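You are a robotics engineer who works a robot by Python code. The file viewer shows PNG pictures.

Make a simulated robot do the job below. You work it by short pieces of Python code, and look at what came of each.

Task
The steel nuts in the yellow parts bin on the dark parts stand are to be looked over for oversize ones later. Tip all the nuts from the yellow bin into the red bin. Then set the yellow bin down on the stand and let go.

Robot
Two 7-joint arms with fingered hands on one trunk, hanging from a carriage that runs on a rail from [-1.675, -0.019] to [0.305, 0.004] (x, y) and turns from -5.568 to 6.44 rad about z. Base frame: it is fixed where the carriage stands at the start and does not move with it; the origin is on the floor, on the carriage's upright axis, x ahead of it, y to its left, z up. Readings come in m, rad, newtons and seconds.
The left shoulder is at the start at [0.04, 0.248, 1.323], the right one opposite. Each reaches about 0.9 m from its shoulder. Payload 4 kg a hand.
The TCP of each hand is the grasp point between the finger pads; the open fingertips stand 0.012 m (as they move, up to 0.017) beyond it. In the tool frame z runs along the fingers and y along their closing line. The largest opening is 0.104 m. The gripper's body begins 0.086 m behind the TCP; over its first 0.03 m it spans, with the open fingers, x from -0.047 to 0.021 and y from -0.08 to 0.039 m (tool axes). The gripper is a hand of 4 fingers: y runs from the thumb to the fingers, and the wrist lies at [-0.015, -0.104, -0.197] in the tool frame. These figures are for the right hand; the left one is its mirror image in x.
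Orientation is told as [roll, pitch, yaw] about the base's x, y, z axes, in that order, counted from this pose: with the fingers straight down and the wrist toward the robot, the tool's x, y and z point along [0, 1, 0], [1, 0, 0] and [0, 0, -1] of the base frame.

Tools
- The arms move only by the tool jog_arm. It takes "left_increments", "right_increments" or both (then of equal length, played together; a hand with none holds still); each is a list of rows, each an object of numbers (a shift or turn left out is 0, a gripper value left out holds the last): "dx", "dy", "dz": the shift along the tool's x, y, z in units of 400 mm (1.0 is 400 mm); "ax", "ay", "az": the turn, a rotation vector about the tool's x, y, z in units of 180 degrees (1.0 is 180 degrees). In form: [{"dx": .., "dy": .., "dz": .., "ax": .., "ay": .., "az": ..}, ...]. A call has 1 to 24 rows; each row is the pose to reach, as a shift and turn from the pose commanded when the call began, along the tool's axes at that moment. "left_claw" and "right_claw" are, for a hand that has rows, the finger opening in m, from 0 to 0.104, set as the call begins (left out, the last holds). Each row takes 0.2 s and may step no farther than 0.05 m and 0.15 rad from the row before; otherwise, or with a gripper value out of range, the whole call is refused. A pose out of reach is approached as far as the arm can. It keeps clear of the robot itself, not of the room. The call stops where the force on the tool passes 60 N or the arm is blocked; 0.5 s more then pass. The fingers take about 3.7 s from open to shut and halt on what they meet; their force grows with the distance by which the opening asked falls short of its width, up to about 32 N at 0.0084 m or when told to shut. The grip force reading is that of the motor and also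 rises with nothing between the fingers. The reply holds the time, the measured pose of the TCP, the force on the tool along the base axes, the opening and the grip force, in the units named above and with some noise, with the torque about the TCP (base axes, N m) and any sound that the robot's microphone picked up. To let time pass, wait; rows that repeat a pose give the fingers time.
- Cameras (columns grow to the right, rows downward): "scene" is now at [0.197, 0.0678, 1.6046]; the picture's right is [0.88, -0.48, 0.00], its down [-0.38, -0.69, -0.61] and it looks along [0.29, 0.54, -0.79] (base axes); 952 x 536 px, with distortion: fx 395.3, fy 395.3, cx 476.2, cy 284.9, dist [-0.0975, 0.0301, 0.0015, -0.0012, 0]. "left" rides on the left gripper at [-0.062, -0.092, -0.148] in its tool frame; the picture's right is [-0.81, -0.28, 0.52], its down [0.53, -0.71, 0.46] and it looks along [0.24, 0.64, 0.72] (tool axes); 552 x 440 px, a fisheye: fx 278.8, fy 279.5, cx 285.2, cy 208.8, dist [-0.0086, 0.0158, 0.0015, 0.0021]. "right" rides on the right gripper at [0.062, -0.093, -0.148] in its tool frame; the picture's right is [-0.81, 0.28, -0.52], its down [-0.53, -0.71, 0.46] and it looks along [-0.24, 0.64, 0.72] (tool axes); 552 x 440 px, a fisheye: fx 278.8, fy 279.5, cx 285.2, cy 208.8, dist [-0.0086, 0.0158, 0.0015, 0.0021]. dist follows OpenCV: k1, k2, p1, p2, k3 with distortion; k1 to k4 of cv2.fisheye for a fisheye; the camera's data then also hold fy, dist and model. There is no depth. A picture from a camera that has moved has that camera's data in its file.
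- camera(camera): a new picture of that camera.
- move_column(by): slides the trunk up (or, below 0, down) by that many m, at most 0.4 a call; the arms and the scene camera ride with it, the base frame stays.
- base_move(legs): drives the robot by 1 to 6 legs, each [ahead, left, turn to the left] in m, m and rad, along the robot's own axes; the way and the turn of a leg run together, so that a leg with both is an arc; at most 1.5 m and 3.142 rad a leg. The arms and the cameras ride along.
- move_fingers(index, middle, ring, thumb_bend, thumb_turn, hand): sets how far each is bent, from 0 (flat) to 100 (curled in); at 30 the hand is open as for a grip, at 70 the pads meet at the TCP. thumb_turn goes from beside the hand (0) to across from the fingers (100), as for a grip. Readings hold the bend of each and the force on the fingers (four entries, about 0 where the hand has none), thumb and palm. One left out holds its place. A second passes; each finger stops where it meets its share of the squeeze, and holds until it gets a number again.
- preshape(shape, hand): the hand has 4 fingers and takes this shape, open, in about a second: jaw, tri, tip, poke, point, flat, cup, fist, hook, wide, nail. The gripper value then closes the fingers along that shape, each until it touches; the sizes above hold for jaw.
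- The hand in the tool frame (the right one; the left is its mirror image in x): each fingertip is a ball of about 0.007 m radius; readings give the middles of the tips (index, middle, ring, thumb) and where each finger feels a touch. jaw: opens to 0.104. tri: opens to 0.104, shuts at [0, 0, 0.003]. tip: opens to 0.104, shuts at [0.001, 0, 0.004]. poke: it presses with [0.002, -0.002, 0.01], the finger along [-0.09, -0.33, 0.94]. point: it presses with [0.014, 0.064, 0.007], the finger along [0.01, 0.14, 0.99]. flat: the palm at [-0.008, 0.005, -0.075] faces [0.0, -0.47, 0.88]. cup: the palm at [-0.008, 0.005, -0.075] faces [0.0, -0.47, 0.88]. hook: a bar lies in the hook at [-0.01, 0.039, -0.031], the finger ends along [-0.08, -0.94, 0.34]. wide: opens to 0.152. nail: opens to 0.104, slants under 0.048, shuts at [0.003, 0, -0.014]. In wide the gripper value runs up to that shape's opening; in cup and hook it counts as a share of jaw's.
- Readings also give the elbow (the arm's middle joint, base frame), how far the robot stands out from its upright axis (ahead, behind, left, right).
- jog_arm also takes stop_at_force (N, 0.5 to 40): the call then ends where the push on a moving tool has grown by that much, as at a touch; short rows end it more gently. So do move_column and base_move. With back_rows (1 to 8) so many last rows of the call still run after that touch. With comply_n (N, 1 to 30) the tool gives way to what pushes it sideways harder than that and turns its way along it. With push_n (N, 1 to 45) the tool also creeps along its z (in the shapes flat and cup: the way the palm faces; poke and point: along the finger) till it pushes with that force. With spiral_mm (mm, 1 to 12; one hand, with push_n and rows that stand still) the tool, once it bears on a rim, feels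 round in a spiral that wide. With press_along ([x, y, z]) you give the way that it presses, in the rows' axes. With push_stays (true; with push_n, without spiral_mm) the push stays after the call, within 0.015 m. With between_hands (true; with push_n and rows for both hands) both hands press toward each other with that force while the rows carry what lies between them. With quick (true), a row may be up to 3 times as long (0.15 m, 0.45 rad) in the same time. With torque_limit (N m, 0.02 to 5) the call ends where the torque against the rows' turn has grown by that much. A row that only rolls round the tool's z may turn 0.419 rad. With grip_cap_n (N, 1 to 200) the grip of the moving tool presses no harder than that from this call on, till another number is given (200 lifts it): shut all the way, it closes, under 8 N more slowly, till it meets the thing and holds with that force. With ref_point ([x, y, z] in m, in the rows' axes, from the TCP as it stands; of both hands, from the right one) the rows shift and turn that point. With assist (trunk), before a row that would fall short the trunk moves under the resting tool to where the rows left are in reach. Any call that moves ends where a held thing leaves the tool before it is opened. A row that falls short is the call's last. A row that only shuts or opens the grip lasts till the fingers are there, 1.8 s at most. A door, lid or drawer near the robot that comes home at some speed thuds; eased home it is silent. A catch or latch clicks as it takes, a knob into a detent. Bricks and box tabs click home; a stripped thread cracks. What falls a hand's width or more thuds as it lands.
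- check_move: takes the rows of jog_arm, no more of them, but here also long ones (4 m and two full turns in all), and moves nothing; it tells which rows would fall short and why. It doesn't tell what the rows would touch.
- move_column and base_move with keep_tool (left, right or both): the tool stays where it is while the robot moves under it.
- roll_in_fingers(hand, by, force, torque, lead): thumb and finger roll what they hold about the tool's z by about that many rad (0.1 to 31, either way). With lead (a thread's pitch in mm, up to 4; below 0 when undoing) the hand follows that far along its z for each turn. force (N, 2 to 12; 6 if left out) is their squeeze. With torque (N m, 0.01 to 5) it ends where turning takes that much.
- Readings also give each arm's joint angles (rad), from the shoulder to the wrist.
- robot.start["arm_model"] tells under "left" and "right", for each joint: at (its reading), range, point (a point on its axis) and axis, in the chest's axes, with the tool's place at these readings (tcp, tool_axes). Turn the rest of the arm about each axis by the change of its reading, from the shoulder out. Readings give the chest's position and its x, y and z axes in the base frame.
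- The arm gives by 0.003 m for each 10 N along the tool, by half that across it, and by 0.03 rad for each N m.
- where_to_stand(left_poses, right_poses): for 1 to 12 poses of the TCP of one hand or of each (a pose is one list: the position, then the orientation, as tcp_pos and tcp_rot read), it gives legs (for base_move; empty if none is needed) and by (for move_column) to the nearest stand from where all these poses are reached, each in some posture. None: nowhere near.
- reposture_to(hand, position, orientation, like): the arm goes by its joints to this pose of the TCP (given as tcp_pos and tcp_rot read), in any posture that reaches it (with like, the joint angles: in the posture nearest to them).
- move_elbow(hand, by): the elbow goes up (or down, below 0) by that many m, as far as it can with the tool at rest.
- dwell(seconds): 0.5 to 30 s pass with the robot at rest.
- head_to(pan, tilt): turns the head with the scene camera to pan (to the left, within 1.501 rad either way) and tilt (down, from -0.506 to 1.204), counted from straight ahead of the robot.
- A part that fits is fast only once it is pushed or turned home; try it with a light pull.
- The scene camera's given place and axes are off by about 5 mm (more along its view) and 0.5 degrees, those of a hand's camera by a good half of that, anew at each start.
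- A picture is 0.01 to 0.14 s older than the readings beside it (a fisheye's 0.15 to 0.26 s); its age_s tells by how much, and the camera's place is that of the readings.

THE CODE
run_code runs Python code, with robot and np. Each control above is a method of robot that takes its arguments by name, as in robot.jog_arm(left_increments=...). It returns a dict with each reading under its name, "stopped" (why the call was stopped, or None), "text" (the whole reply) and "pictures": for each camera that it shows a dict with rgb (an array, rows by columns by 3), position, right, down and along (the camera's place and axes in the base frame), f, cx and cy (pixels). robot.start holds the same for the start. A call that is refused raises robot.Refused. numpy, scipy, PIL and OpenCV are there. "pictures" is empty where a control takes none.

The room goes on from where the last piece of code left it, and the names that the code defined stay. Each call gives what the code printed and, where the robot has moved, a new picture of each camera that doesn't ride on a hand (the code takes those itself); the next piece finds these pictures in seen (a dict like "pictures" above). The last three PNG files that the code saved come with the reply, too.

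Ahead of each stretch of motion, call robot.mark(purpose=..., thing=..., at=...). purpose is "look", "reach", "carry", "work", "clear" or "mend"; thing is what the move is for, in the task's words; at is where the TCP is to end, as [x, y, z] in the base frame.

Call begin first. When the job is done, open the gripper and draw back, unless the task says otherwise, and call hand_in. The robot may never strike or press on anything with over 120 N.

Request:
begin()

```text
The code runs in /workdir/runs/start0.
time_s: 0.0
left_tcp_pos: [0.3833, 0.5067, 1.1699]
left_tcp_rot: [0.0, 0.001, 0.0]
left_ft_force: [-0.4, 0.0, -0.2]
left_torque: [0.01, -0.01, -0.03]
left_opening: 0.1033
left_grip_force: 0.2
left_shape: jaw
left_bend: [30.0, 30.0, 30.0, 30.0, 97.0]
left_finger forces: [0.0, 0.1, 0.0, 0.0, 0.1, 0.1]
left_fingertips: [[-0.0056, 0.0574, 0.0029], [0.0118, 0.0583, 0.0036], [0.0284, 0.0595, 0.0], [-0.0003, -0.0593, 0.0021]]
left_joint angles: [-0.335, 0.927, 0.888, 2.183, 1.185, -1.618, 0.079]
left_elbow: [0.0003, 0.5218, 1.1539]
right_tcp_pos: [0.6351, 0.0294, 1.2567]
right_tcp_rot: [0.0, -0.001, 0.002]
right_ft_force: [-0.1, -0.6, -0.3]
right_torque: [-0.04, 0.0, 0.02]
right_opening: 0.1037
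right_grip_force: 0.0
right_shape: jaw
right_bend: [30.0, 30.0, 30.0, 30.0, 97.0]
right_finger forces: [0.0, 0.1, 0.0, 0.0, 0.0, 0.0]
right_fingertips: [[0.0054, 0.0579, 0.0034], [-0.0113, 0.0595, 0.0038], [-0.0277, 0.058, 0.0002], [0.0001, -0.0595, 0.0024]]
right_joint angles: [1.677, 0.197, -1.353, 1.321, -2.107, 1.531, -2.066]
right_elbow: [0.3648, -0.2819, 1.3649]
trunk travel left (down, up): [-0.445, 0.318]
robot x, y, heading: [0.0023, 0.0048, 0.001]
stands out: [0.712, 0.094, 0.601, 0.357]
chest position: [0.0, 0.0006, 1.3225]
chest axes: [[1.0, 0.0, 0.0], [0.0, 1.0, 0.0], [0.0, 0.0, 1.0]]
head pan, tilt: [1.072, 0.909]
at 0 s; pictures: scene
```

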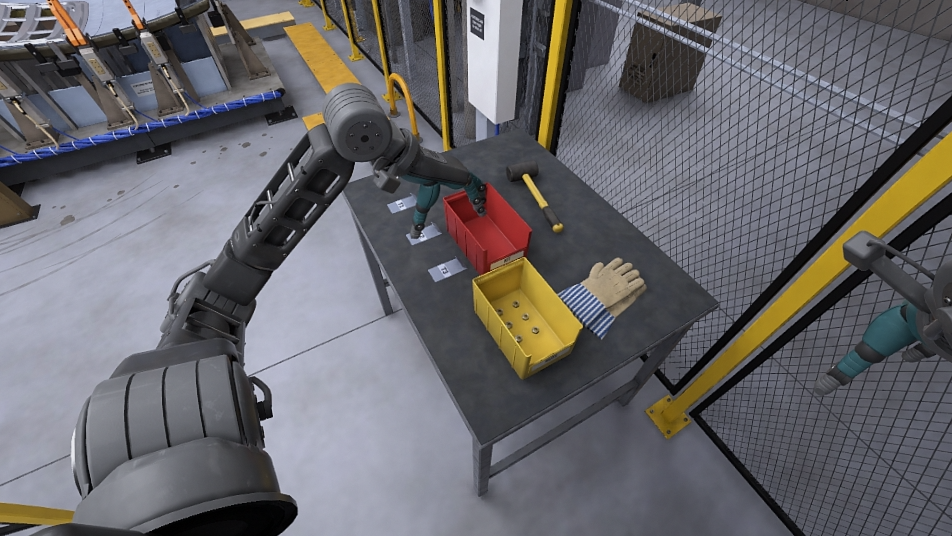

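```python
import cv2, json
from PIL import Image
s=robot.start
print(s.keys())
print(json.dumps(s['arm_model'],default=lambda o:np.asarray(o).tolist()))
p=s['pictures']['scene']
print({k:v for k,v in p.items() if k!='rgb'})
def save(rgb,name,box=None,sc=1):
    im=Image.fromarray(rgb)
    if box: im=im.crop(box)
    im=im.resize((int(im.width*sc),int(im.height*sc)),Image.BICUBIC)
    im.save(name)
P0=p
save(p['rgb'],'a.png',(420,160,660,400),4.5)
L0=robot.camera(camera='left')['pictures']['left']
R0=robot.camera(camera='right')['pictures']['right']
print({k:v for k,v in L0.items() if k!='rgb'})
print({k:v for k,v in R0.items() if k!='rgb'})
save(L0['rgb'],'l.png',None,2)
save(R0['rgb'],'r.png',None,2)
```

```text
dict_keys(['stopped', 'text', 'time_s', 'left_tcp_pos', 'left_tcp_rot', 'left_ft_force', 'left_torque', 'left_opening', 'left_grip_force', 'left_shape', 'left_bend', 'left_finger forces', 'left_fingertips', 'left_joint angles', 'left_elbow', 'right_tcp_pos', 'right_tcp_rot', 'right_ft_force', 'right_torque', 'right_opening', 'right_grip_force', 'right_shape', 'right_bend', 'right_finger forces', 'right_fingertips', 'right_joint angles', 'right_elbow', 'trunk travel left (down, up)', 'robot x, y, heading', 'stands out', 'chest position', 'chest axes', 'head pan, tilt', 'pictures', 'arm_model'])
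{"left": {"at": [-0.33458, 0.92607, 0.88872, 2.18428, 1.1849, -1.61757, 0.07854], "range": [[-1.15192, 2.96706], [-0.40143, 2.56563], [-2.56563, 2.56563], [0.03491, 2.51327], [-2.86234, 2.86234], [-2.00713, 2.00713], [-3.00197, 3.00197]], "point": [[0.04, 0.1765, 0.0], [0.04, 0.2483, 0.0], [0.0208, 0.3261, -0.0552], [0.0005, 0.5219, -0.1725], [0.096, 0.5415, -0.1085], [0.2794, 0.5227, 0.0437], [0.3125, 0.5227, -0.0002]], "axis": [[0.0, -1.0, 0.0], [0.9445, 0.0, -0.3284], [0.1974, -0.7992, 0.5677], [0.5678, -0.3789, -0.7308], [-0.7671, 0.0785, -0.6367], [-0.063, -0.9969, -0.0471], [-0.6019, 0.0003, 0.7986]], "slides": [false, false, false, false, false, false, false], "tcp": [0.3838, 0.5076, -0.1535], "tool_axes": [[0.0004, 1.0, -0.0001], [1.0, -0.0004, 0.0001], [0.0001, -0.0001, -1.0]]}, "right": {"at": [1.67639, 0.19757, -1.3528, 1.32156, -2.10626, 1.5303, -2.06577], "range": [[-1.15192, 2.96706], [-0.40143, 2.56563], [-2.56563, 2.56563], [0.03491, 2.51327], [-2.86234, 2.86234], [-2.00713, 2.00713], [-3.00197, 3.00197]], "point": [[0.04, -0.1765, 0.0], [0.04, -0.2483, 0.0], [0.1349, -0.2674, 0.0101], [0.3615, -0.2825, 0.0408], [0.4347, -0.1967, 0.0706], [0.531, 0.0135, 0.1312], [0.5641, 0.0135, 0.0873]], "axis": [[0.0, -1.0, 0.0], [0.1054, 0.0, -0.9944], [0.9751, -0.1963, 0.1034], [-0.1451, -0.2121, 0.9664], [0.4031, 0.8794, 0.2535], [-0.7031, 0.4749, -0.5293], [0.6017, 0.0006, -0.7987]], "slides": [false, false, false, false, false, false, false], "tcp": [0.6354, 0.0286, -0.0661], "tool_axes": [[-0.0005, 1.0, 0.0003], [1.0, 0.0005, -0.0002], [-0.0002, 0.0003, -1.0]]}}
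{'position': array([0.197 , 0.0678, 1.6046]), 'right': array([ 0.8776, -0.4793,  0.    ]), 'down': array([-0.3781, -0.6923, -0.6146]), 'along': array([ 0.2946,  0.5394, -0.7888]), 'f': 395.3, 'cx': 476.2, 'cy': 284.9, 'fy': 395.3, 'dist': array([-0.0975,  0.0301,  0.0015, -0.0012,  0.    ]), 'model': 'radial', 'age_s': 0.097}
{'position': array([0.2928, 0.4458, 1.3163]), 'right': array([-0.2751, -0.8102, -0.5175]), 'down': array([-0.7127,  0.5332, -0.4558]), 'along': array([ 0.6452,  0.2435, -0.7241]), 'f': 278.8, 'cx': 285.2, 'cy': 208.8, 'fy': 279.5, 'dist': array([-0.0086,  0.0158,  0.0015,  0.0021]), 'model': 'fisheye', 'age_s': 0.182}
{'position': array([0.5416, 0.0881, 1.4039]), 'right': array([ 0.275 , -0.8107,  0.5167]), 'down': array([-0.7128, -0.5327, -0.4563]), 'along': array([ 0.6453, -0.2428, -0.7244]), 'f': 278.8, 'cx': 285.2, 'cy': 208.8, 'fy': 279.5, 'dist': array([-0.0086,  0.0158,  0.0015,  0.0021]), 'model': 'fisheye', 'age_s': 0.173}
at 0 s; pictures: a.png, l.png, r.png
```

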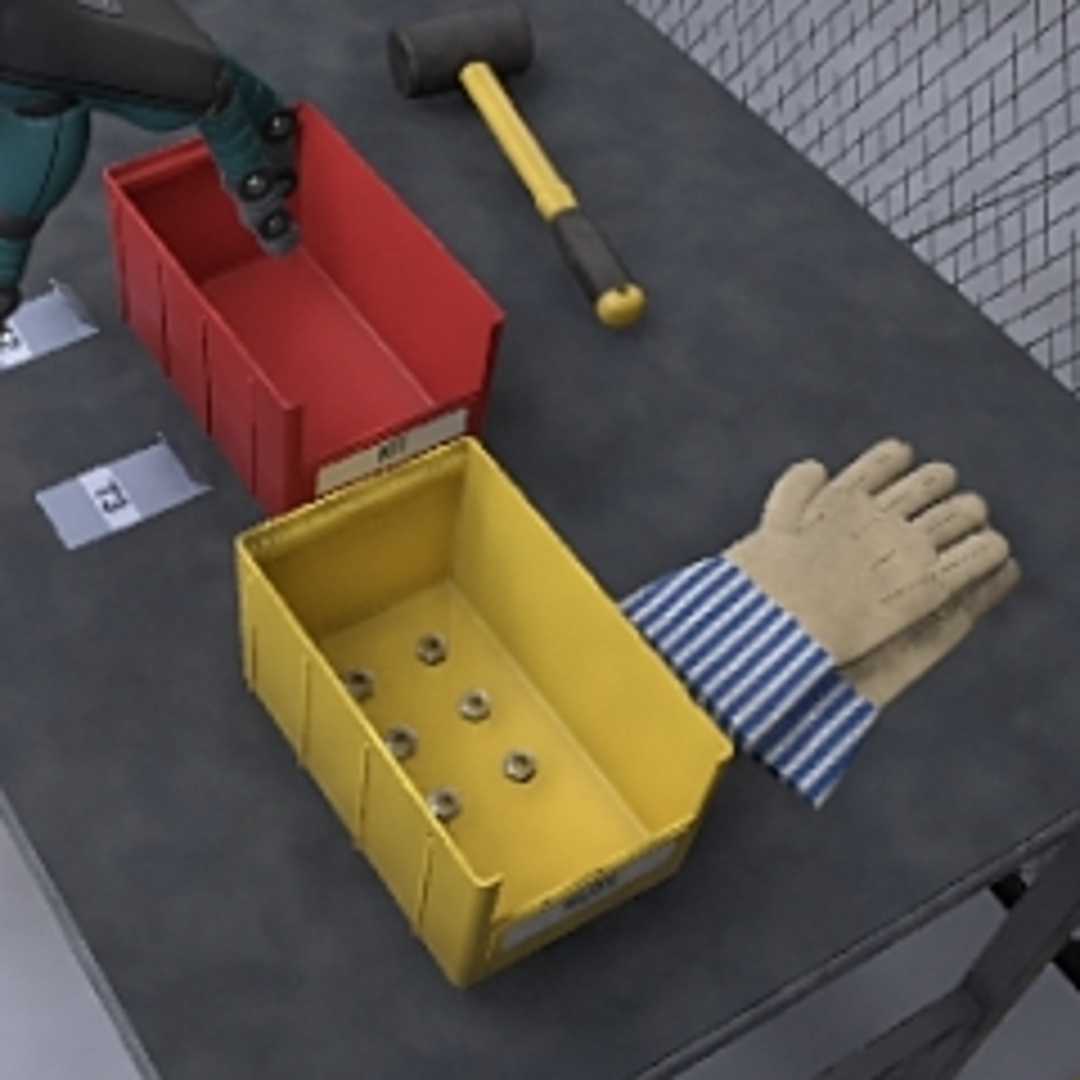

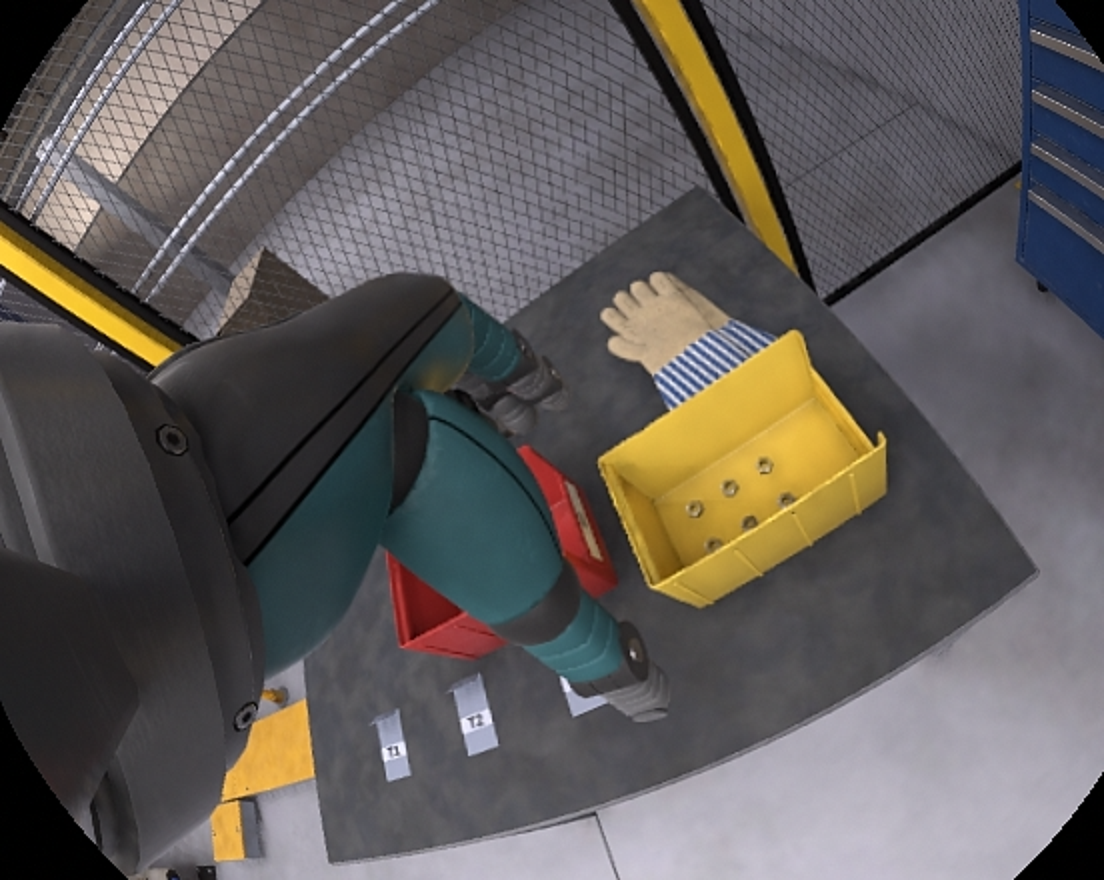

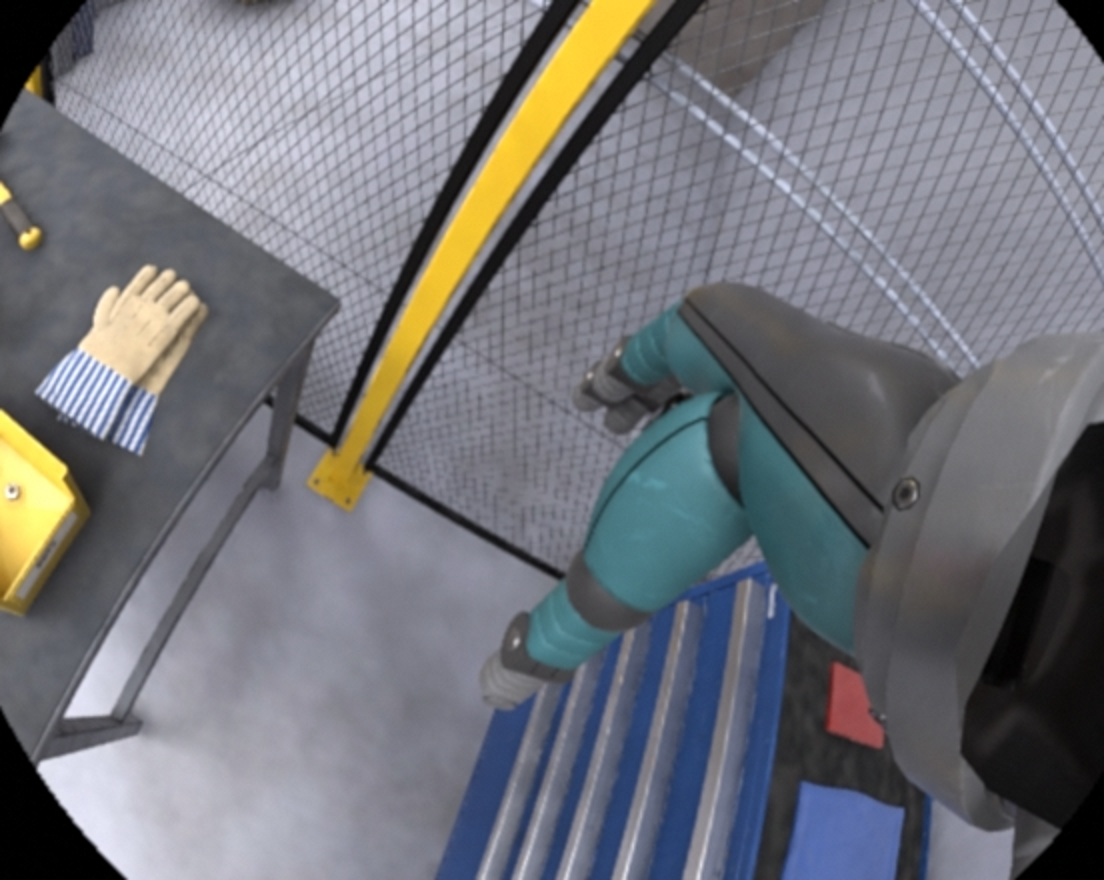

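```python
def ray(p,u,v):
    K=np.array([[p['f'],0,p['cx']],[0,p.get('fy',p['f']),p['cy']],[0,0,1]],float)
    pt=np.array([[[u,v]]],float)
    if p.get('model')=='fisheye':
        n=cv2.fisheye.undistortPoints(pt,K,np.array(p['dist'],float))[0,0]
    else:
        n=cv2.undistortPointsIter(pt,K,np.array(p['dist'],float),None,None,(3,100,1e-9))[0,0]
    d=n[0]*np.array(p['right'])+n[1]*np.array(p['down'])+np.array(p['along'])
    return np.array(p['position']),d/np.linalg.norm(d)
def proj(p,X):
    X=np.atleast_2d(X).astype(float)
    K=np.array([[p['f'],0,p['cx']],[0,p.get('fy',p['f']),p['cy']],[0,0,1]],float)
    Rm=np.array([p['right'],p['down'],p['along']])
    c=(X-p['position'])@Rm.T
    if p.get('model')=='fisheye':
        r=np.hypot(c[:,0],c[:,1]); th=np.arctan2(r,c[:,2]); k=p['dist']
        td=th*(1+k[0]*th**2+k[1]*th**4+k[2]*th**6+k[3]*th**8)
        return np.stack([K[0,0]*td*c[:,0]/r+K[0,2],K[1,1]*td*c[:,1]/r+K[1,2]],1)
    return cv2.projectPoints(c,np.zeros(3),np.zeros(3),K,np.array(p['dist'],float))[0][:,0]
def tri(obs):
    A=np.zeros((3,3));b=np.zeros(3);rs=[]
    for p,u,v in obs:
        o,d=ray(p,u,v);M=np.eye(3)-np.outer(d,d);A+=M;b+=M@o;rs.append((o,M))
    X=np.linalg.solve(A,b)
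    return X,[float(np.linalg.norm(M@(X-o))) for o,M in rs]
def onz(p,u,v,z):
    o,d=ray(p,u,v);return o+d*(z-o[2])/d[2]
def avg(cam,n=6):
    ps=[robot.camera(camera=cam)['pictures'][cam] for i in range(n)]
    p=dict(ps[-1]);p['rgb']=np.mean([q['rgb'].astype(float) for q in ps],0).round().astype(np.uint8)
    for k in ['position','right','down','along']: p[k]=np.mean([q[k] for q in ps],0)
    return p
S0=avg('scene');L0=avg('left');R0=avg('right')
from PIL import ImageDraw
def grid(p,name,box,sc,step=10,pts=None,lines=None):
    im=Image.fromarray(p['rgb']).crop(box); im=im.resize((int(im.width*sc),int(im.height*sc)),Image.BICUBIC)
    d=ImageDraw.Draw(im)
    T=lambda u,v:((u-box[0]+.5)*sc,(v-box[1]+.5)*sc)
    if step:
      for u in range((box[0]//step+1)*step,box[2],step):
        x,_=T(u,0); d.line([(x,0),(x,8)],fill='white'); d.text((x-8,10),str(u),fill='white')
      for v in range((box[1]//step+1)*step,box[3],step):
        _,y=T(0,v); d.line([(0,y),(8,y)],fill='white'); d.text((10,y-5),str(v),fill='white')
    if pts is not None:
        for u,v in proj(p,pts):
            x,y=T(u,v); d.ellipse([x-3,y-3,x+3,y+3],outline='cyan')
    if lines is not None:
        for a,b in lines:
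            uv=proj(p,np.linspace(a,b,12)); d.line([T(*q) for q in uv],fill='cyan')
    im.save(name)
grid(S0,'a.png',(460,245,595,385),8)
grid(L0,'l.png',(285,155,455,315),6.5)
grid(S0,'b.png',(430,170,550,290),8)
```

```text
at 0 s; pictures: a.png, l.png, b.png
```

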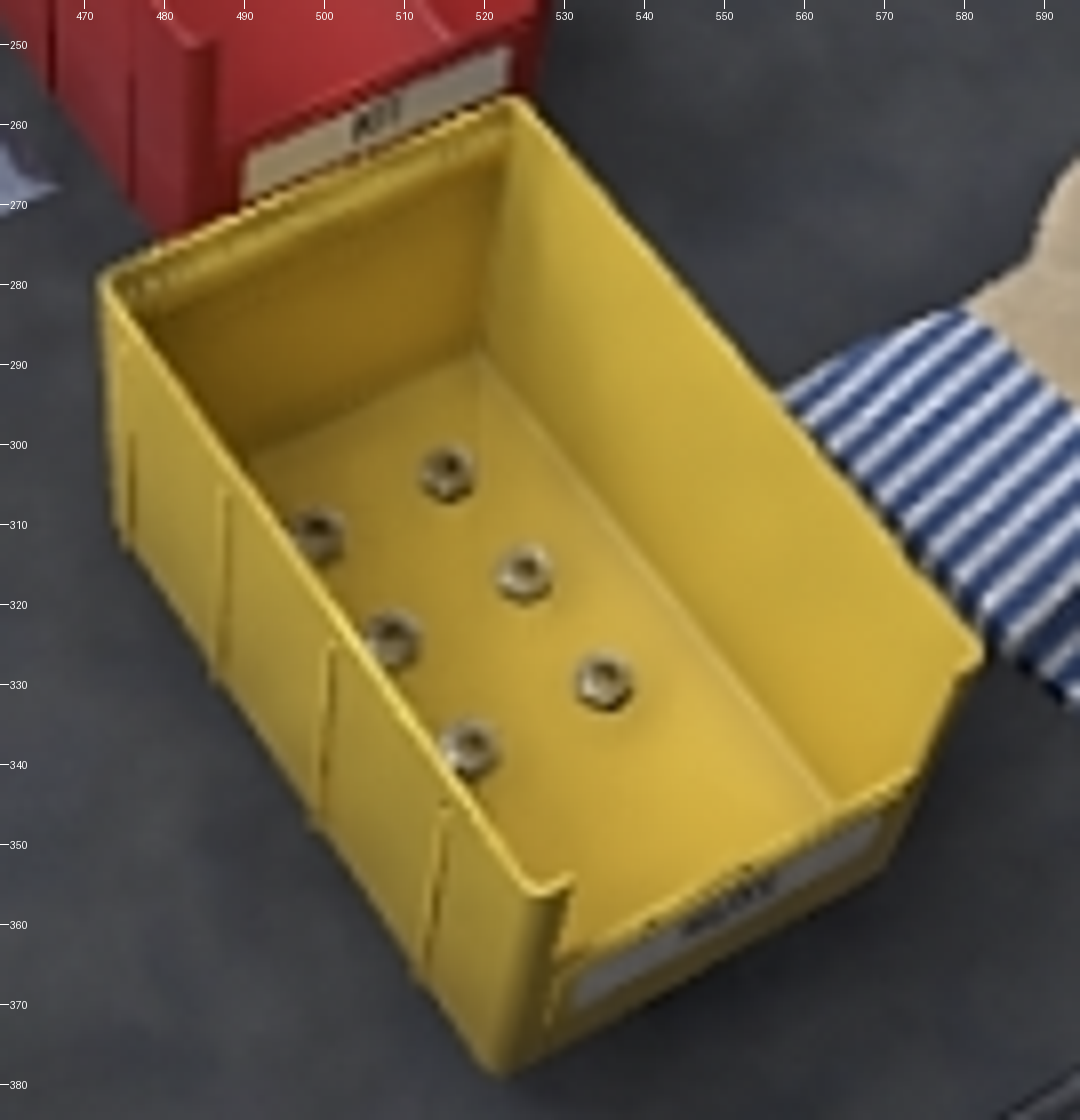

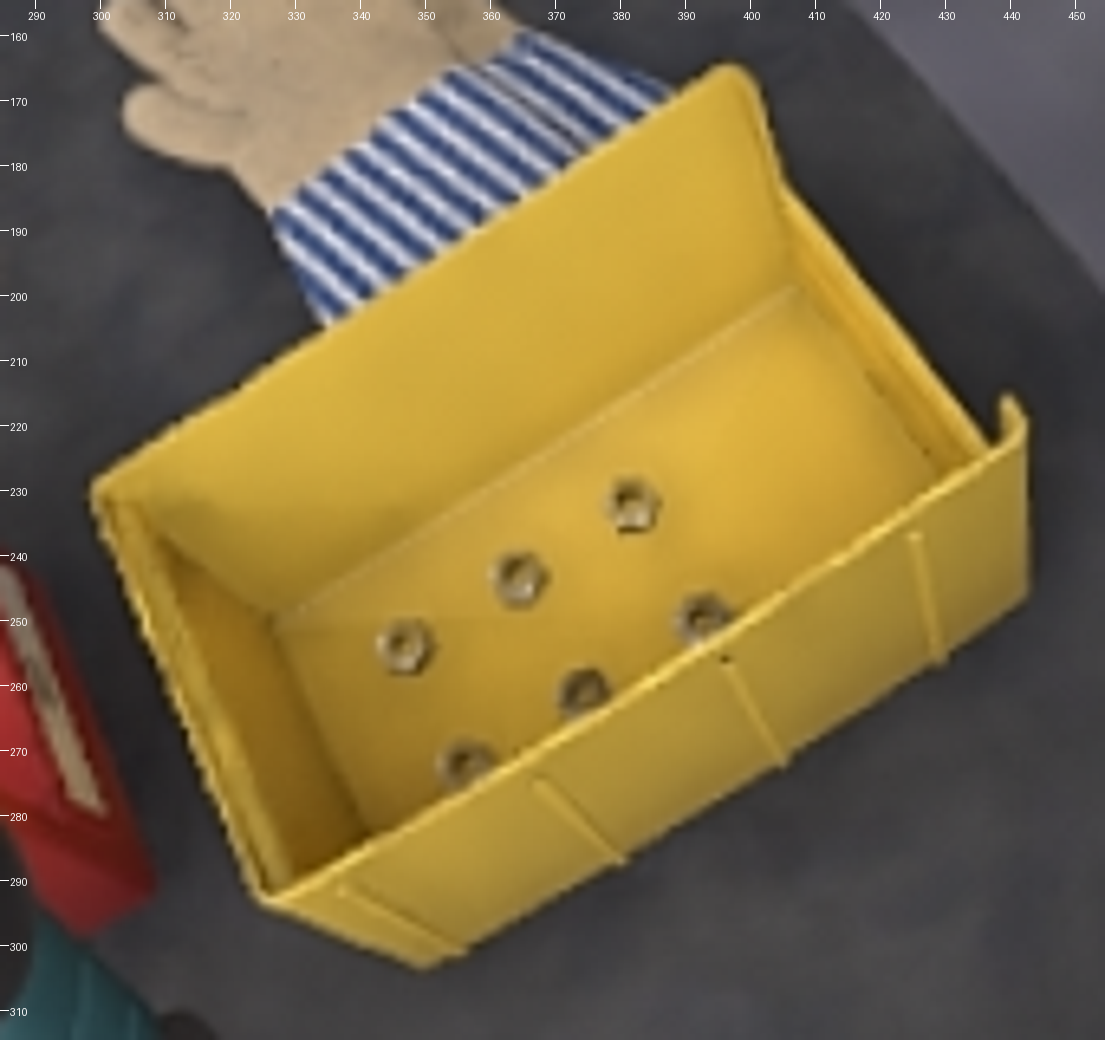

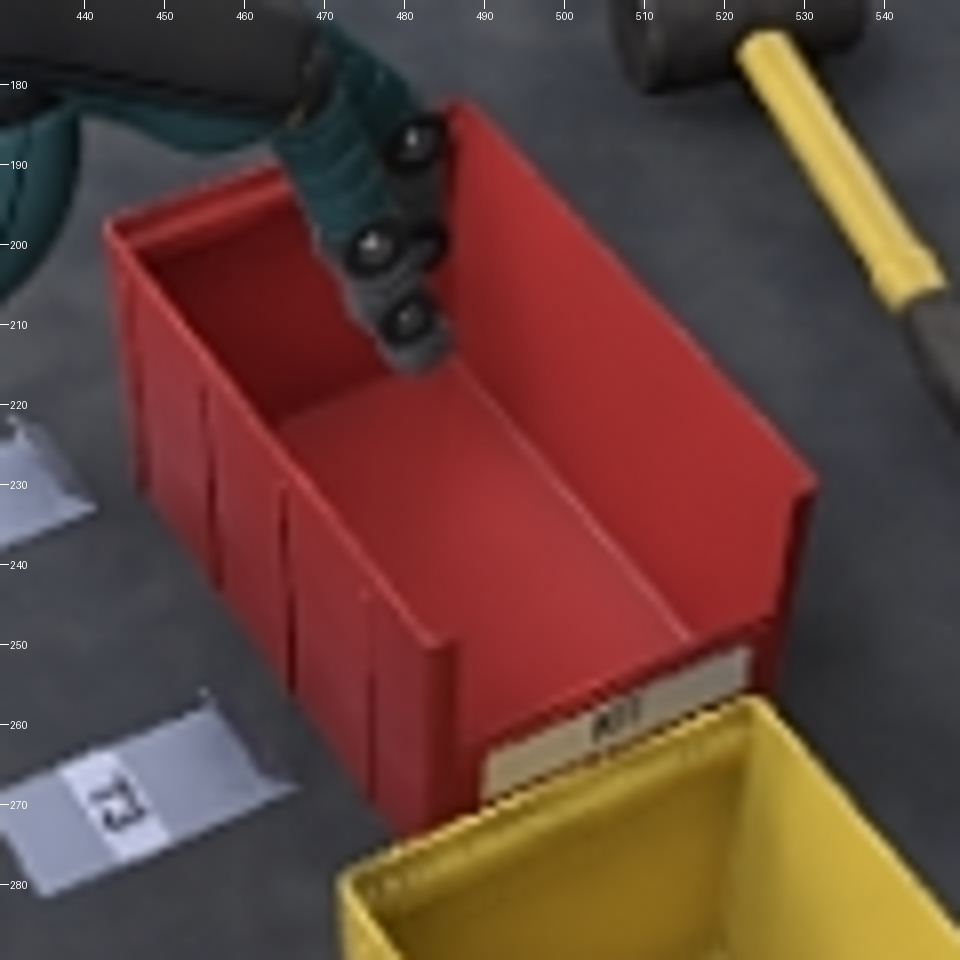

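```python
np.set_printoptions(precision=4,suppress=True)
pairs={
'Y back near top':((472.3,279.5),(324.5,293.5)),
'Y back far top':((524,256.5),(298.7,229.5)),
'Y front far top':((582.5,326),(398,164.5)),
'Y front near top':((526.5,356.5),(442.5,222)),
'Y front near bot':((521.5,379.5),(443,246)),
'Y floor back far':((519.5,288),(326.7,250.5)),
'nut1':((515.4,303.3),(346.8,253.8)),
'nut2':((525,316),(364.3,243.5)),
'nut3':((535,329.3),(381.8,232.5)),
'nut6':((518,338),(393,250)),
'rib1 bot':((475.3,313),(356,301)),
'rib2 bot':((486.3,330),(380.7,287)),
'rib3 bot':((498.7,348),(405.3,272.3)),
'rib4 bot':((512,367),(429.3,256.7)),
'low front far':((574,341),(405,183)),
'table corner near':((482,445),(519.5,286)),
'table corner far':((719.5,305),(348.5,92.5)),
'R back near top':((442.7,197.5),(200.5,323)),
}
for k,(a,b) in pairs.items():
    X,e=tri([(S0,*a),(L0,*b)]);print(k,X,np.round(e,4))
grid(L0,'l.png',(170,210,330,400),5.5)
grid(R0,'r.png',(0,120,190,400),4)
grid(S0,'a.png',(330,110,740,510),2.7,step=20)
```

```text
Y back near top [0.467  0.5803 0.8824] [0.0006 0.0006]
Y back far top [0.6092 0.579  0.8881] [0.0001 0.0001]
Y front far top [0.6091 0.3494 0.8911] [0.0003 0.0003]
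Y front near top [0.4665 0.3489 0.8855] [0.0004 0.0004]
Y front near bot [0.4688 0.3508 0.7693] [0.0001 0.0001]
Y floor back far [0.6027 0.5718 0.773 ] [0.0007 0.0007]
nut1 [0.5655 0.5326 0.7781] [0.0003 0.0003]
nut2 [0.5663 0.4887 0.7763] [0.0001 0.0001]
nut3 [0.5667 0.4443 0.776 ] [0.0002 0.0002]
nut6 [0.5167 0.4427 0.7784] [0.0004 0.0004]
rib1 bot [0.4624 0.5579 0.7741] [0.0003 0.0003]
rib2 bot [0.462  0.5003 0.7758] [0.0007 0.0007]
rib3 bot [0.4633 0.4435 0.7741] [0.0002 0.0002]
rib4 bot [0.4649 0.3865 0.7729] [0.0002 0.0002]
low front far [0.6016 0.35   0.8342] [0.0007 0.0007]
table corner near [0.3168 0.2669 0.7701] [0.0025 0.0025]
table corner far [1.0684 0.2742 0.7543] [0.0042 0.0042]
R back near top [0.5299 0.873  0.8885] [0.001 0.001]
at 0 s; pictures: l.png, r.png, a.png
```

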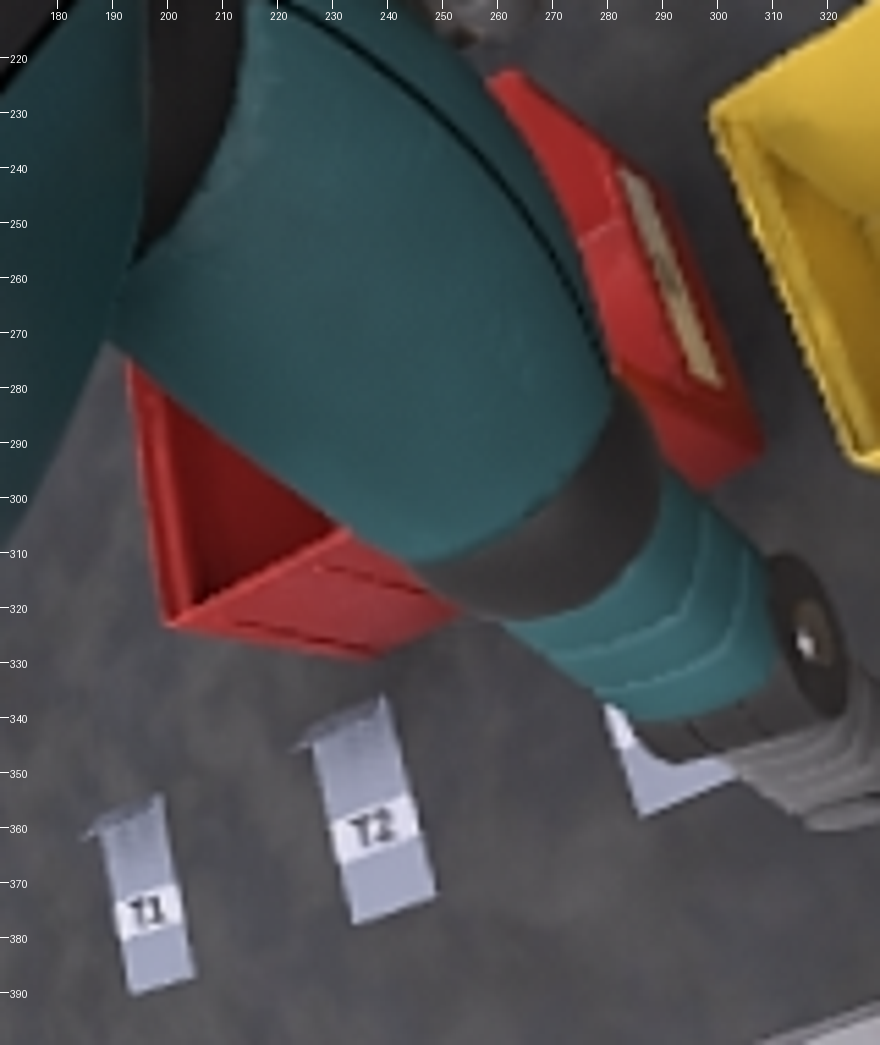

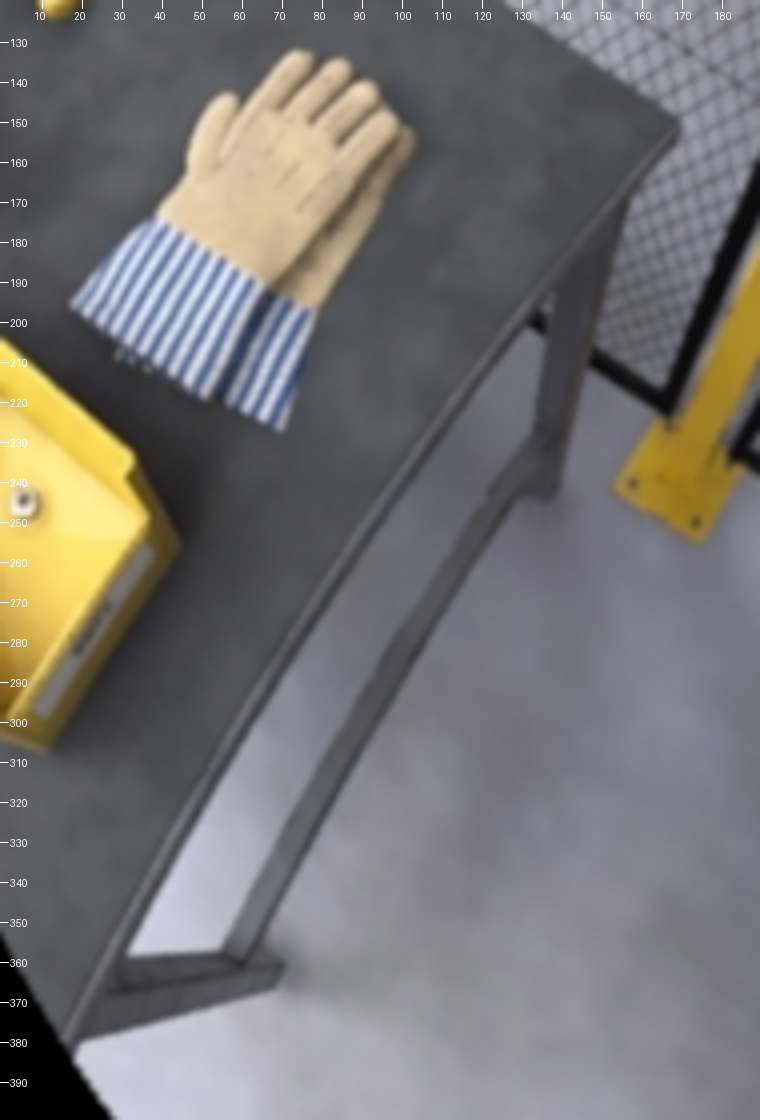

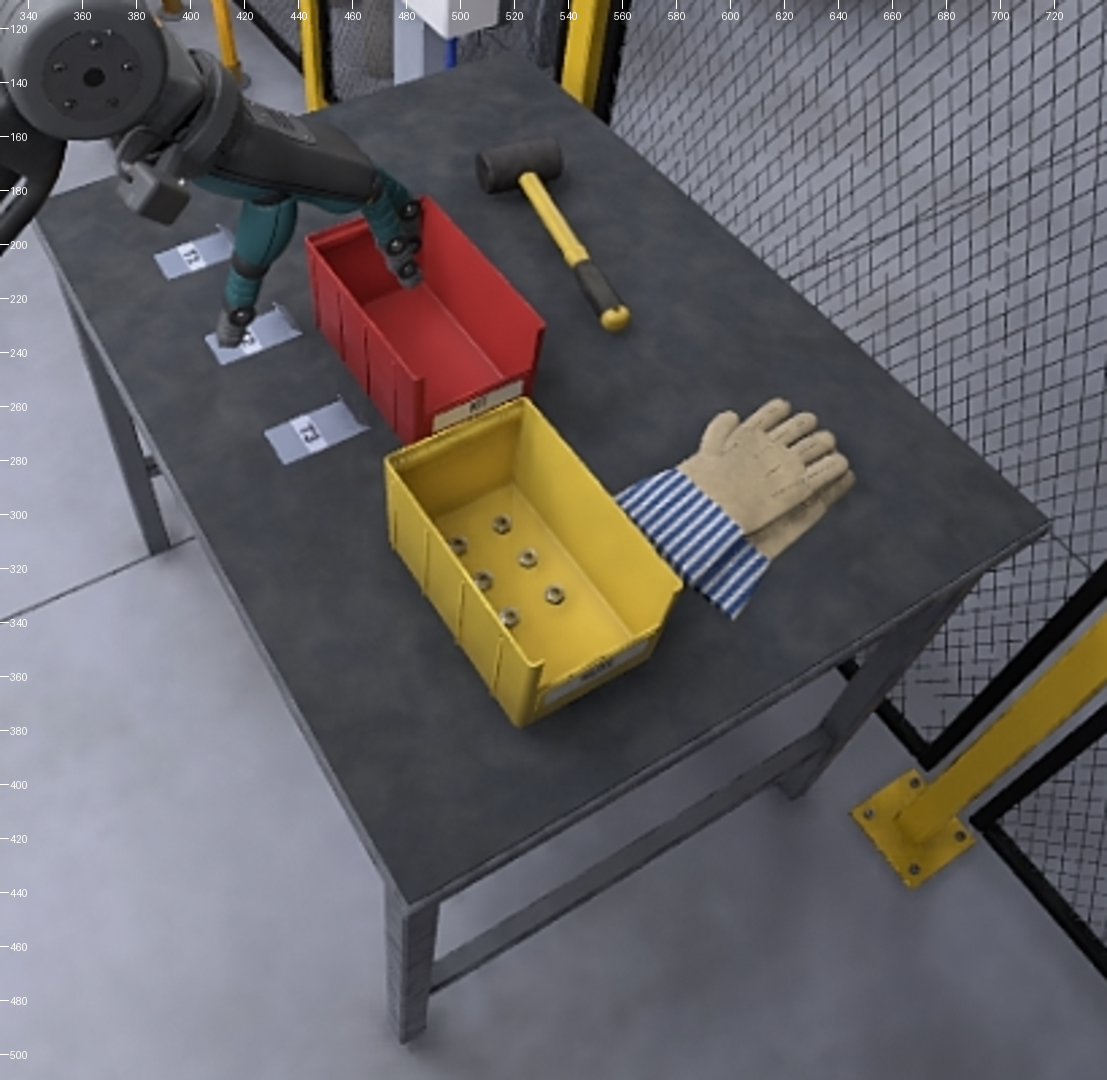

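```python
from scipy.spatial.transform import Rotation as Rot, Slerp
from scipy.optimize import least_squares
def adj(p,d):
    q=dict(p);R=Rot.from_rotvec(d[3:6]).as_matrix()
    q['position']=p['position']+d[:3]
    for k in ['right','down','along']: q[k]=R@p[k]
    return q
def binpt(c,yaw,l): return np.array(c)+Rot.from_euler('z',yaw).apply(l)
free=[{'S':(515.4,303.3),'L':(346.8,253.8)},{'S':(525,316),'L':(364.3,243.5)},{'S':(535,329.3),'L':(381.8,232.5),'R':(5.5,245)},{'S':(518,338),'L':(393,250)},
{'S':(482,444.5),'L':(519.5,286)},{'S':(719,303),'L':(348.5,92.5),'R':(169.5,150.5)},
{'S':(434.7,281.5),'L':(286,357.7)},{'S':(393,214.3),'L':(193.3,390.3)},{'S':(412.3,244.7),'L':(233.7,377.3)},
{'S':(601.7,338.5),'R':(70,227)},{'S':(557,227),'R':(14.5,119)},{'S':(618,257.5),'L':(319,139.5),'R':(75,131.5)}]
def res(x):
    C={'S':adj(S0,x[0:6]),'L':adj(L0,x[6:12]),'R':adj(R0,x[12:18])}
    zt,W,Ln,H=x[18:22]; yc=[x[22],x[23],zt];yy=x[24]; rc=[x[25],x[26],zt];ry=x[27]
    r=list(x[0:3]/.005)+list(x[3:6]/.008)+list(x[6:9]/.003)+list(x[9:12]/.005)+list(x[12:15]/.003)+list(x[15:18]/.005)
    def o(c,X,uv,s=.6): r.extend((proj(C[c],X)[0]-uv)/s)
    Y=lambda a,b,h: binpt(yc,yy,[a*W/2,b*Ln/2,h*H]); Rr=lambda a,b,h: binpt(rc,ry,[a*W/2,b*Ln/2,h*H])
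    for k,l in [('Y back near top',(-1,1,1)),('Y back far top',(1,1,1)),('Y front far top',(1,-1,1)),('Y front near top',(-1,-1,1)),('Y front near bot',(-1,-1,0))]:
        o('S',Y(*l),pairs[k][0]);o('L',Y(*l),pairs[k][1])
    o('L',Y(-1,1,0),(349.5,303.7));o('R',Y(1,-1,0),(45,256),1);o('R',Y(-1,-1,0),(11.5,307.5),1);o('S',Y(1,-1,0),(570.5,352.5),1)
    o('S',Rr(-1,1,1),(442.5,197.3));o('L',Rr(-1,1,1),(199.5,323.5));o('S',Rr(1,1,1),(487,181.5));o('S',Rr(1,-1,1),(532,230));o('S',Rr(-1,-1,1),(483.5,250.7))
    o('L',Rr(1,-1,1),(263,221.5),1)
    for i,f in enumerate(free):
        X=x[28+3*i:31+3*i]
        for c,uv in f.items(): o(c,X,uv,.5 if i<4 else 1)
        if i<4: r.append((X[2]-zt-.011)/.002)
        elif i<9: r.append((X[2]-zt-.001)/.001)
    return np.array(r)
C0={'S':S0,'L':L0,'R':R0}
x0=np.r_[np.zeros(18),.768,.145,.235,.12,.538,.465,0,.6,.76,0,np.concatenate([tri([(C0[c],*uv) for c,uv in f.items()])[0] for f in free])]
sol=least_squares(res,x0,loss='soft_l1');x=sol.x
sd=np.sqrt(np.diag(np.linalg.inv(sol.jac.T@sol.jac)))
print(x[:18].reshape(3,6));print('zt W L H',x[18:22],sd[18:22]);print('Y',x[22:25],sd[22:25]);print('R',x[25:28],sd[25:28]);print(x[28:].reshape(-1,3));print(np.abs(res(x)).max(),res(x).std())
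BA=x.copy()
Sa=adj(S0,x[:6]);La=adj(L0,x[6:12]);Ra=adj(R0,x[12:18])
print('fence foot',onz(Sa,668,418,0),onz(Ra,169,239,0),onz(Ra,280,288,0))
print('table',[onz(Sa,*q,x[18]) for q in [(341,188),(522,129)]])
```

```text
[[ 0.0042 -0.0034  0.0037  0.0015  0.0083 -0.0015]
 [ 0.0012  0.0007 -0.003  -0.0051  0.0008 -0.0028]
 [-0.0034  0.0004  0.0011  0.0015  0.0028  0.005 ]]
zt W L H [0.7685 0.1435 0.2277 0.1195] [0.0089 0.0021 0.0032 0.0029]
Y [0.5372 0.4614 0.0053] [0.0044 0.004  0.0061]
R [0.6029 0.7571 0.0148] [0.0055 0.0076 0.0085]
[[0.5636 0.5291 0.7799]
 [0.5637 0.4852 0.7793]
 [0.5645 0.4411 0.7786]
 [0.5154 0.44   0.7796]
 [0.316  0.2658 0.7695]
 [1.0456 0.271  0.7694]
 [0.4173 0.7428 0.7694]
 [0.411  1.034  0.7695]
 [0.4156 0.8958 0.7694]
 [0.6944 0.3413 0.7734]
 [0.8194 0.7022 0.7824]
 [0.8581 0.4696 0.8536]]
10.428515708287648 2.0590536516927864
fence foot [1.152  0.1584 0.    ] [1.148  0.1725 0.    ] [ 1.2364 -0.5244  0.    ]
table [array([0.307 , 1.228 , 0.7685]), array([1.0434, 1.236 , 0.7685])]
at 0 s; pictures: none, as the robot has not moved
```

```python
free=free[:-1]
sol=least_squares(res,BA[:-3],loss='soft_l1');x=sol.x;BA=x.copy()
print(x[:18].reshape(3,6));print('zt W L H',x[18:22]);print('Y',x[22:25]);print('R',x[25:28]);print(np.abs(res(x)).max(),res(x).std())
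Sa=adj(S0,x[:6]);La=adj(L0,x[6:12]);Ra=adj(R0,x[12:18])
RT0=np.array([[0,1,0],[1,0,0],[0,0,-1]],float).T
def Rof(rpy): return Rot.from_euler('xyz',rpy).as_matrix()@RT0
def rpyof(R): return Rot.from_matrix(R@RT0.T).as_euler('xyz')
def rows_from(cur,poses):
    p0,Rc=cur;out=[]
    for p,R in poses:
        d=Rc.T@(np.array(p)-p0)/.4;a=Rot.from_matrix(Rc.T@R).as_rotvec()/np.pi
        out.append(dict(dx=float(d[0]),dy=float(d[1]),dz=float(d[2]),ax=float(a[0]),ay=float(a[1]),az=float(a[2])))
    return out
cur=(np.array([0.3836,0.5072,1.1695]),Rof([0,0,0]))
AM=s['arm_model']['left']
def fk(q,chest=np.array([0,0,1.3225]),hd=0):
    R=np.eye(3);t=np.zeros(3);pts=[]
    for i in range(7):
        a=np.array(AM['axis'][i]);a/=np.linalg.norm(a);c=np.array(AM['point'][i])
        pts.append(R@c+t)
        Ri=Rot.from_rotvec(a*(q[i]-AM['at'][i])).as_matrix()
        t=R@(c-Ri@c)+t;R=R@Ri
    H=Rot.from_euler('z',hd).as_matrix()
    return chest+H@(R@np.array(AM['tcp'])+t),H@R@np.array(AM['tool_axes']).T,chest+np.array(pts)@H.T
lo,hi=np.array(AM['range']).T
def ik(p,R,q0,chest=np.array([0,0,1.3225]),hd=0):
    def f(q):
        pp,RR,_=fk(q,chest,hd)
        return np.r_[(pp-p)*100,Rot.from_matrix(RR@R.T).as_rotvec()*30,(q-q0)*.3]
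    so=least_squares(f,np.clip(q0,lo+.051,hi-.051),bounds=(lo+.05,hi-.05));return so.x,np.linalg.norm(so.fun[:3])/100
def Rx(d): return Rot.from_euler('x',d,degrees=True).as_matrix()
def Ry(d): return Rot.from_euler('y',d,degrees=True).as_matrix()
def Rz(d): return Rot.from_euler('z',d,degrees=True).as_matrix()
gB=np.array([-.0705,.006,.047]);lipB=np.array([0,-.114,.065])
def tool_from_lip(lip,RB): return (np.array(lip)+RB@(gB-lipB),RB@RT0)
G=np.array([.467,.468,.816])
for yaw in [0,-30,30]:
    path=[(G+[0,0,.12],RT0),(G,RT0),(G+[0,0,.16],RT0)]
    for th,lip,f in [(20,(.57,.55,1.0),.4),(45,(.6,.74,.98),.9),(70,(.6,.78,.95),1),(90,(.6,.79,.93),1),(105,(.6,.79,.93),1),(120,(.6,.79,.935),1),(140,(.6,.79,.945),1)]:
        path.append(tool_from_lip(lip,Rz(yaw*f)@Rx(th)))
    print('yaw',yaw)
    q=np.array(AM['at'])
    for p,R in path:
        q,e=ik(p,R,q);pts=fk(q)[2];print(p,np.round(q,2),round(e,4),'elb',pts[3],'wr',pts[5])
    print(robot.check_move(left_increments=rows_from(cur,path))['text'])
    print(robot.where_to_stand(left_poses=[list(map(float,np.r_[p,rpyof(R)])) for p,R in path])['text'])
```

```text
[[ 0.0045 -0.0026  0.0021  0.0011  0.0081 -0.0005]
 [ 0.0012  0.0009 -0.0039 -0.0054  0.0013 -0.003 ]
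 [-0.0036  0.      0.002   0.0015  0.0028  0.0051]]
zt W L H [0.7684 0.1431 0.2272 0.1196]
Y [0.5365 0.4614 0.0061]
R [0.6017 0.7564 0.0153]
10.368927283571054 1.7084381658533816
yaw 0
[0.467 0.468 0.936] [-0.22  0.69  0.3   1.91  0.74 -1.15 -0.01] 0.0 elb [0.015  0.4606 1.0766] wr [0.3626 0.4831 1.1332]
[0.467 0.468 0.816] [-0.2   0.58  0.17  1.65  0.68 -0.89 -0.13] 0.0 elb [0.016  0.4303 1.0533] wr [0.3626 0.483  1.0132]
[0.467 0.468 0.976] [-0.2   0.72  0.34  1.97  0.77 -1.24  0.02] 0.0 elb [0.0216 0.4692 1.0837] wr [0.3626 0.483  1.1732]
[0.4995 0.6689 1.0241] [-0.04  0.97  0.35  1.57  0.78 -1.11 -0.3 ] 0.0 elb [0.0616 0.5221 1.1471] wr [0.3951 0.6156 1.2146]
[0.5295 0.8376 1.0521] [ 0.33  1.03  0.09  1.08  0.56 -0.77 -0.62] 0.0001 elb [0.1226 0.5285 1.1782] wr [0.4251 0.7087 1.2022]
[0.5295 0.838  1.0566] [ 0.2   0.87  0.2   1.21 -0.14 -0.61 -0.4 ] 0.0 elb [0.1099 0.4996 1.1272] wr [0.4251 0.6578 1.1382]
[0.5295 0.808  1.05  ] [ 0.14  0.75  0.16  1.23 -0.89 -0.58  0.03] 0.0 elb [0.1015 0.4731 1.0948] wr [0.4251 0.6108 1.0652]
[0.5295 0.7763 1.0506] [ 0.12  0.76 -0.01  1.18 -1.31 -0.74  0.34] 0.0 elb [0.0992 0.4723 1.0933] wr [0.4251 0.5819 1.0141]
[0.5295 0.7456 1.0479] [ 0.18  0.76 -0.18  1.05 -1.61 -0.94  0.49] 0.0 elb [0.1126 0.4669 1.092 ] wr [0.4251 0.5673 0.9624]
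[0.5295 0.7096 1.0359] [ 0.38  0.68 -0.42  0.65 -1.94 -1.24  0.64] 0.0001 elb [0.1616 0.443  1.0912] wr [0.425  0.5713 0.8946]
every row is in reach
left fingertips at the last pose, as now bent (base frame): [[0.588, 0.716, 1.034], [0.589, 0.704, 1.046], [0.59, 0.688, 1.054], [0.471, 0.711, 1.037]]
legs: [[0.1387, 0.0016, 0.0]]
by: -0.1
yaw -30
[0.467 0.468 0.936] [-0.22  0.69  0.3   1.91  0.74 -1.15 -0.01] 0.0 elb [0.015  0.4606 1.0766] wr [0.3626 0.4831 1.1332]
[0.467 0.468 0.816] [-0.2   0.58  0.17  1.65  0.68 -0.89 -0.13] 0.0 elb [0.016  0.4303 1.0533] wr [0.3626 0.483  1.0132]
[0.467 0.468 0.976] [-0.2   0.72  0.34  1.97  0.77 -1.24  0.02] 0.0 elb [0.0216 0.4692 1.0837] wr [0.3626 0.483  1.1732]
[0.5258 0.681  1.0241] [ 0.12  0.97  0.28  1.39  0.96 -1.09 -0.65] 0.0001 elb [0.0911 0.52   1.15  ] wr [0.4125 0.6504 1.2146]
[0.5815 0.859  1.0521] [ 1.02  0.92  0.17  0.29  1.   -0.8  -1.98] 0.0014 elb [0.2211 0.5086 1.2477] wr [0.4292 0.79   1.2023]
[0.5679 0.8654 1.0566] [ 0.48  0.78  0.55  0.8   1.22 -0.6  -2.34] 0.0001 elb [0.1649 0.4878 1.1403] wr [0.3875 0.7616 1.1383]
[0.5479 0.8408 1.05  ] [ 0.31  0.57  0.76  1.02  1.57 -0.49 -2.95] 0.0047 elb [0.1405 0.4411 1.0798] wr [0.3585 0.7185 1.0733]
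[0.5321 0.8134 1.0506] [ 0.13  0.48  0.73  1.3   1.57 -0.35 -2.95] 0.0295 elb [0.0987 0.4171 1.0501] wr [0.3431 0.6705 1.0742]
[0.5167 0.7868 1.0479] [-0.04  0.49  0.62  1.49  1.57 -0.11 -2.95] 0.0538 elb [0.0533 0.4169 1.044 ] wr [0.3385 0.6225 1.0737]
[0.4988 0.7557 1.0359] [ 0.46  0.75 -0.32  0.24  0.58  1.42 -1.67] 0.0027 elb [0.1741 0.4612 1.1155] wr [0.3375 0.6853 0.8973]
left hand would fall short: row 8, 9, 10 (row 8: joint 7 at its end (1 is at the shoulder); short by 0.034 m and 0.297 rad; the last pose is in reach with the trunk moved by -0.1 m; with assist the robot looks for a place from which the rows are in reach)
left fingertips at the last pose, as now bent (base frame): [[0.553, 0.733, 1.034], [0.547, 0.721, 1.046], [0.54, 0.707, 1.054], [0.449, 0.787, 1.037]]
legs: [[0.1543, 0.0018, 0.0]]
by: -0.2
yaw 30
[0.467 0.468 0.936] [-0.22  0.69  0.3   1.91  0.74 -1.15 -0.01] 0.0 elb [0.015  0.4606 1.0766] wr [0.3626 0.4831 1.1332]
[0.467 0.468 0.816] [-0.2   0.58  0.17  1.65  0.68 -0.89 -0.13] 0.0 elb [0.016  0.4303 1.0533] wr [0.3626 0.483  1.0132]
[0.467 0.468 0.976] [-0.2   0.72  0.34  1.97  0.77 -1.24  0.02] 0.0 elb [0.0216 0.4692 1.0837] wr [0.3626 0.483  1.1732]
[0.4763 0.6517 1.0241] [-0.11  0.93  0.38  1.71  0.58 -1.22 -0.01] 0.0 elb [0.0475 0.5143 1.1345] wr [0.3853 0.5778 1.2146]
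[0.4929 0.7949 1.0521] [ 0.33  0.97  0.03  1.27  0.09 -1.19  0.02] 0.0001 elb [0.1277 0.5167 1.1598] wr [0.4583 0.6328 1.2022]
[0.51   0.7949 1.0566] [ 0.51  0.88 -0.26  1.11 -0.38 -1.24  0.1 ] 0.0 elb [0.1696 0.4932 1.151 ] wr [0.5096 0.5867 1.1382]
[0.5299 0.7703 1.05  ] [ 0.62  0.77 -0.48  0.9  -0.72 -1.28  0.17] 0.0 elb [0.2038 0.464  1.1413] wr [0.5381 0.5473 1.0651]
[0.5458 0.7429 1.0506] [ 0.72  0.67 -0.65  0.68 -0.94 -1.33  0.22] 0.0 elb [0.2343 0.4342 1.1385] wr [0.5525 0.5224 1.0141]
[0.5612 0.7163 1.0479] [ 0.89  0.47 -0.83  0.19 -1.15 -1.33  0.38] 0.0037 elb [0.2864 0.3742 1.1504] wr [0.5556 0.5078 0.9655]
[0.5791 0.6852 1.0359] [ 0.82  0.45 -0.96  0.18 -1.28 -1.43  0.28] 0.0279 elb [0.2737 0.3679 1.1295] wr [0.5267 0.4974 0.9204]
left hand would fall short: row 9, 10 (row 9: the arm is stretched; short by 0.006 m and 0.052 rad; the last pose is in reach with the trunk moved by -0.2 m; with assist the robot looks for a place from which the rows are in reach)
left fingertips at the last pose, as now bent (base frame): [[0.626, 0.72, 1.034], [0.633, 0.71, 1.046], [0.642, 0.697, 1.054], [0.528, 0.657, 1.037]]
legs: [[0.0706, 0.0008, 0.0]]
by: -0.3
at 0 s; pictures: scene
```

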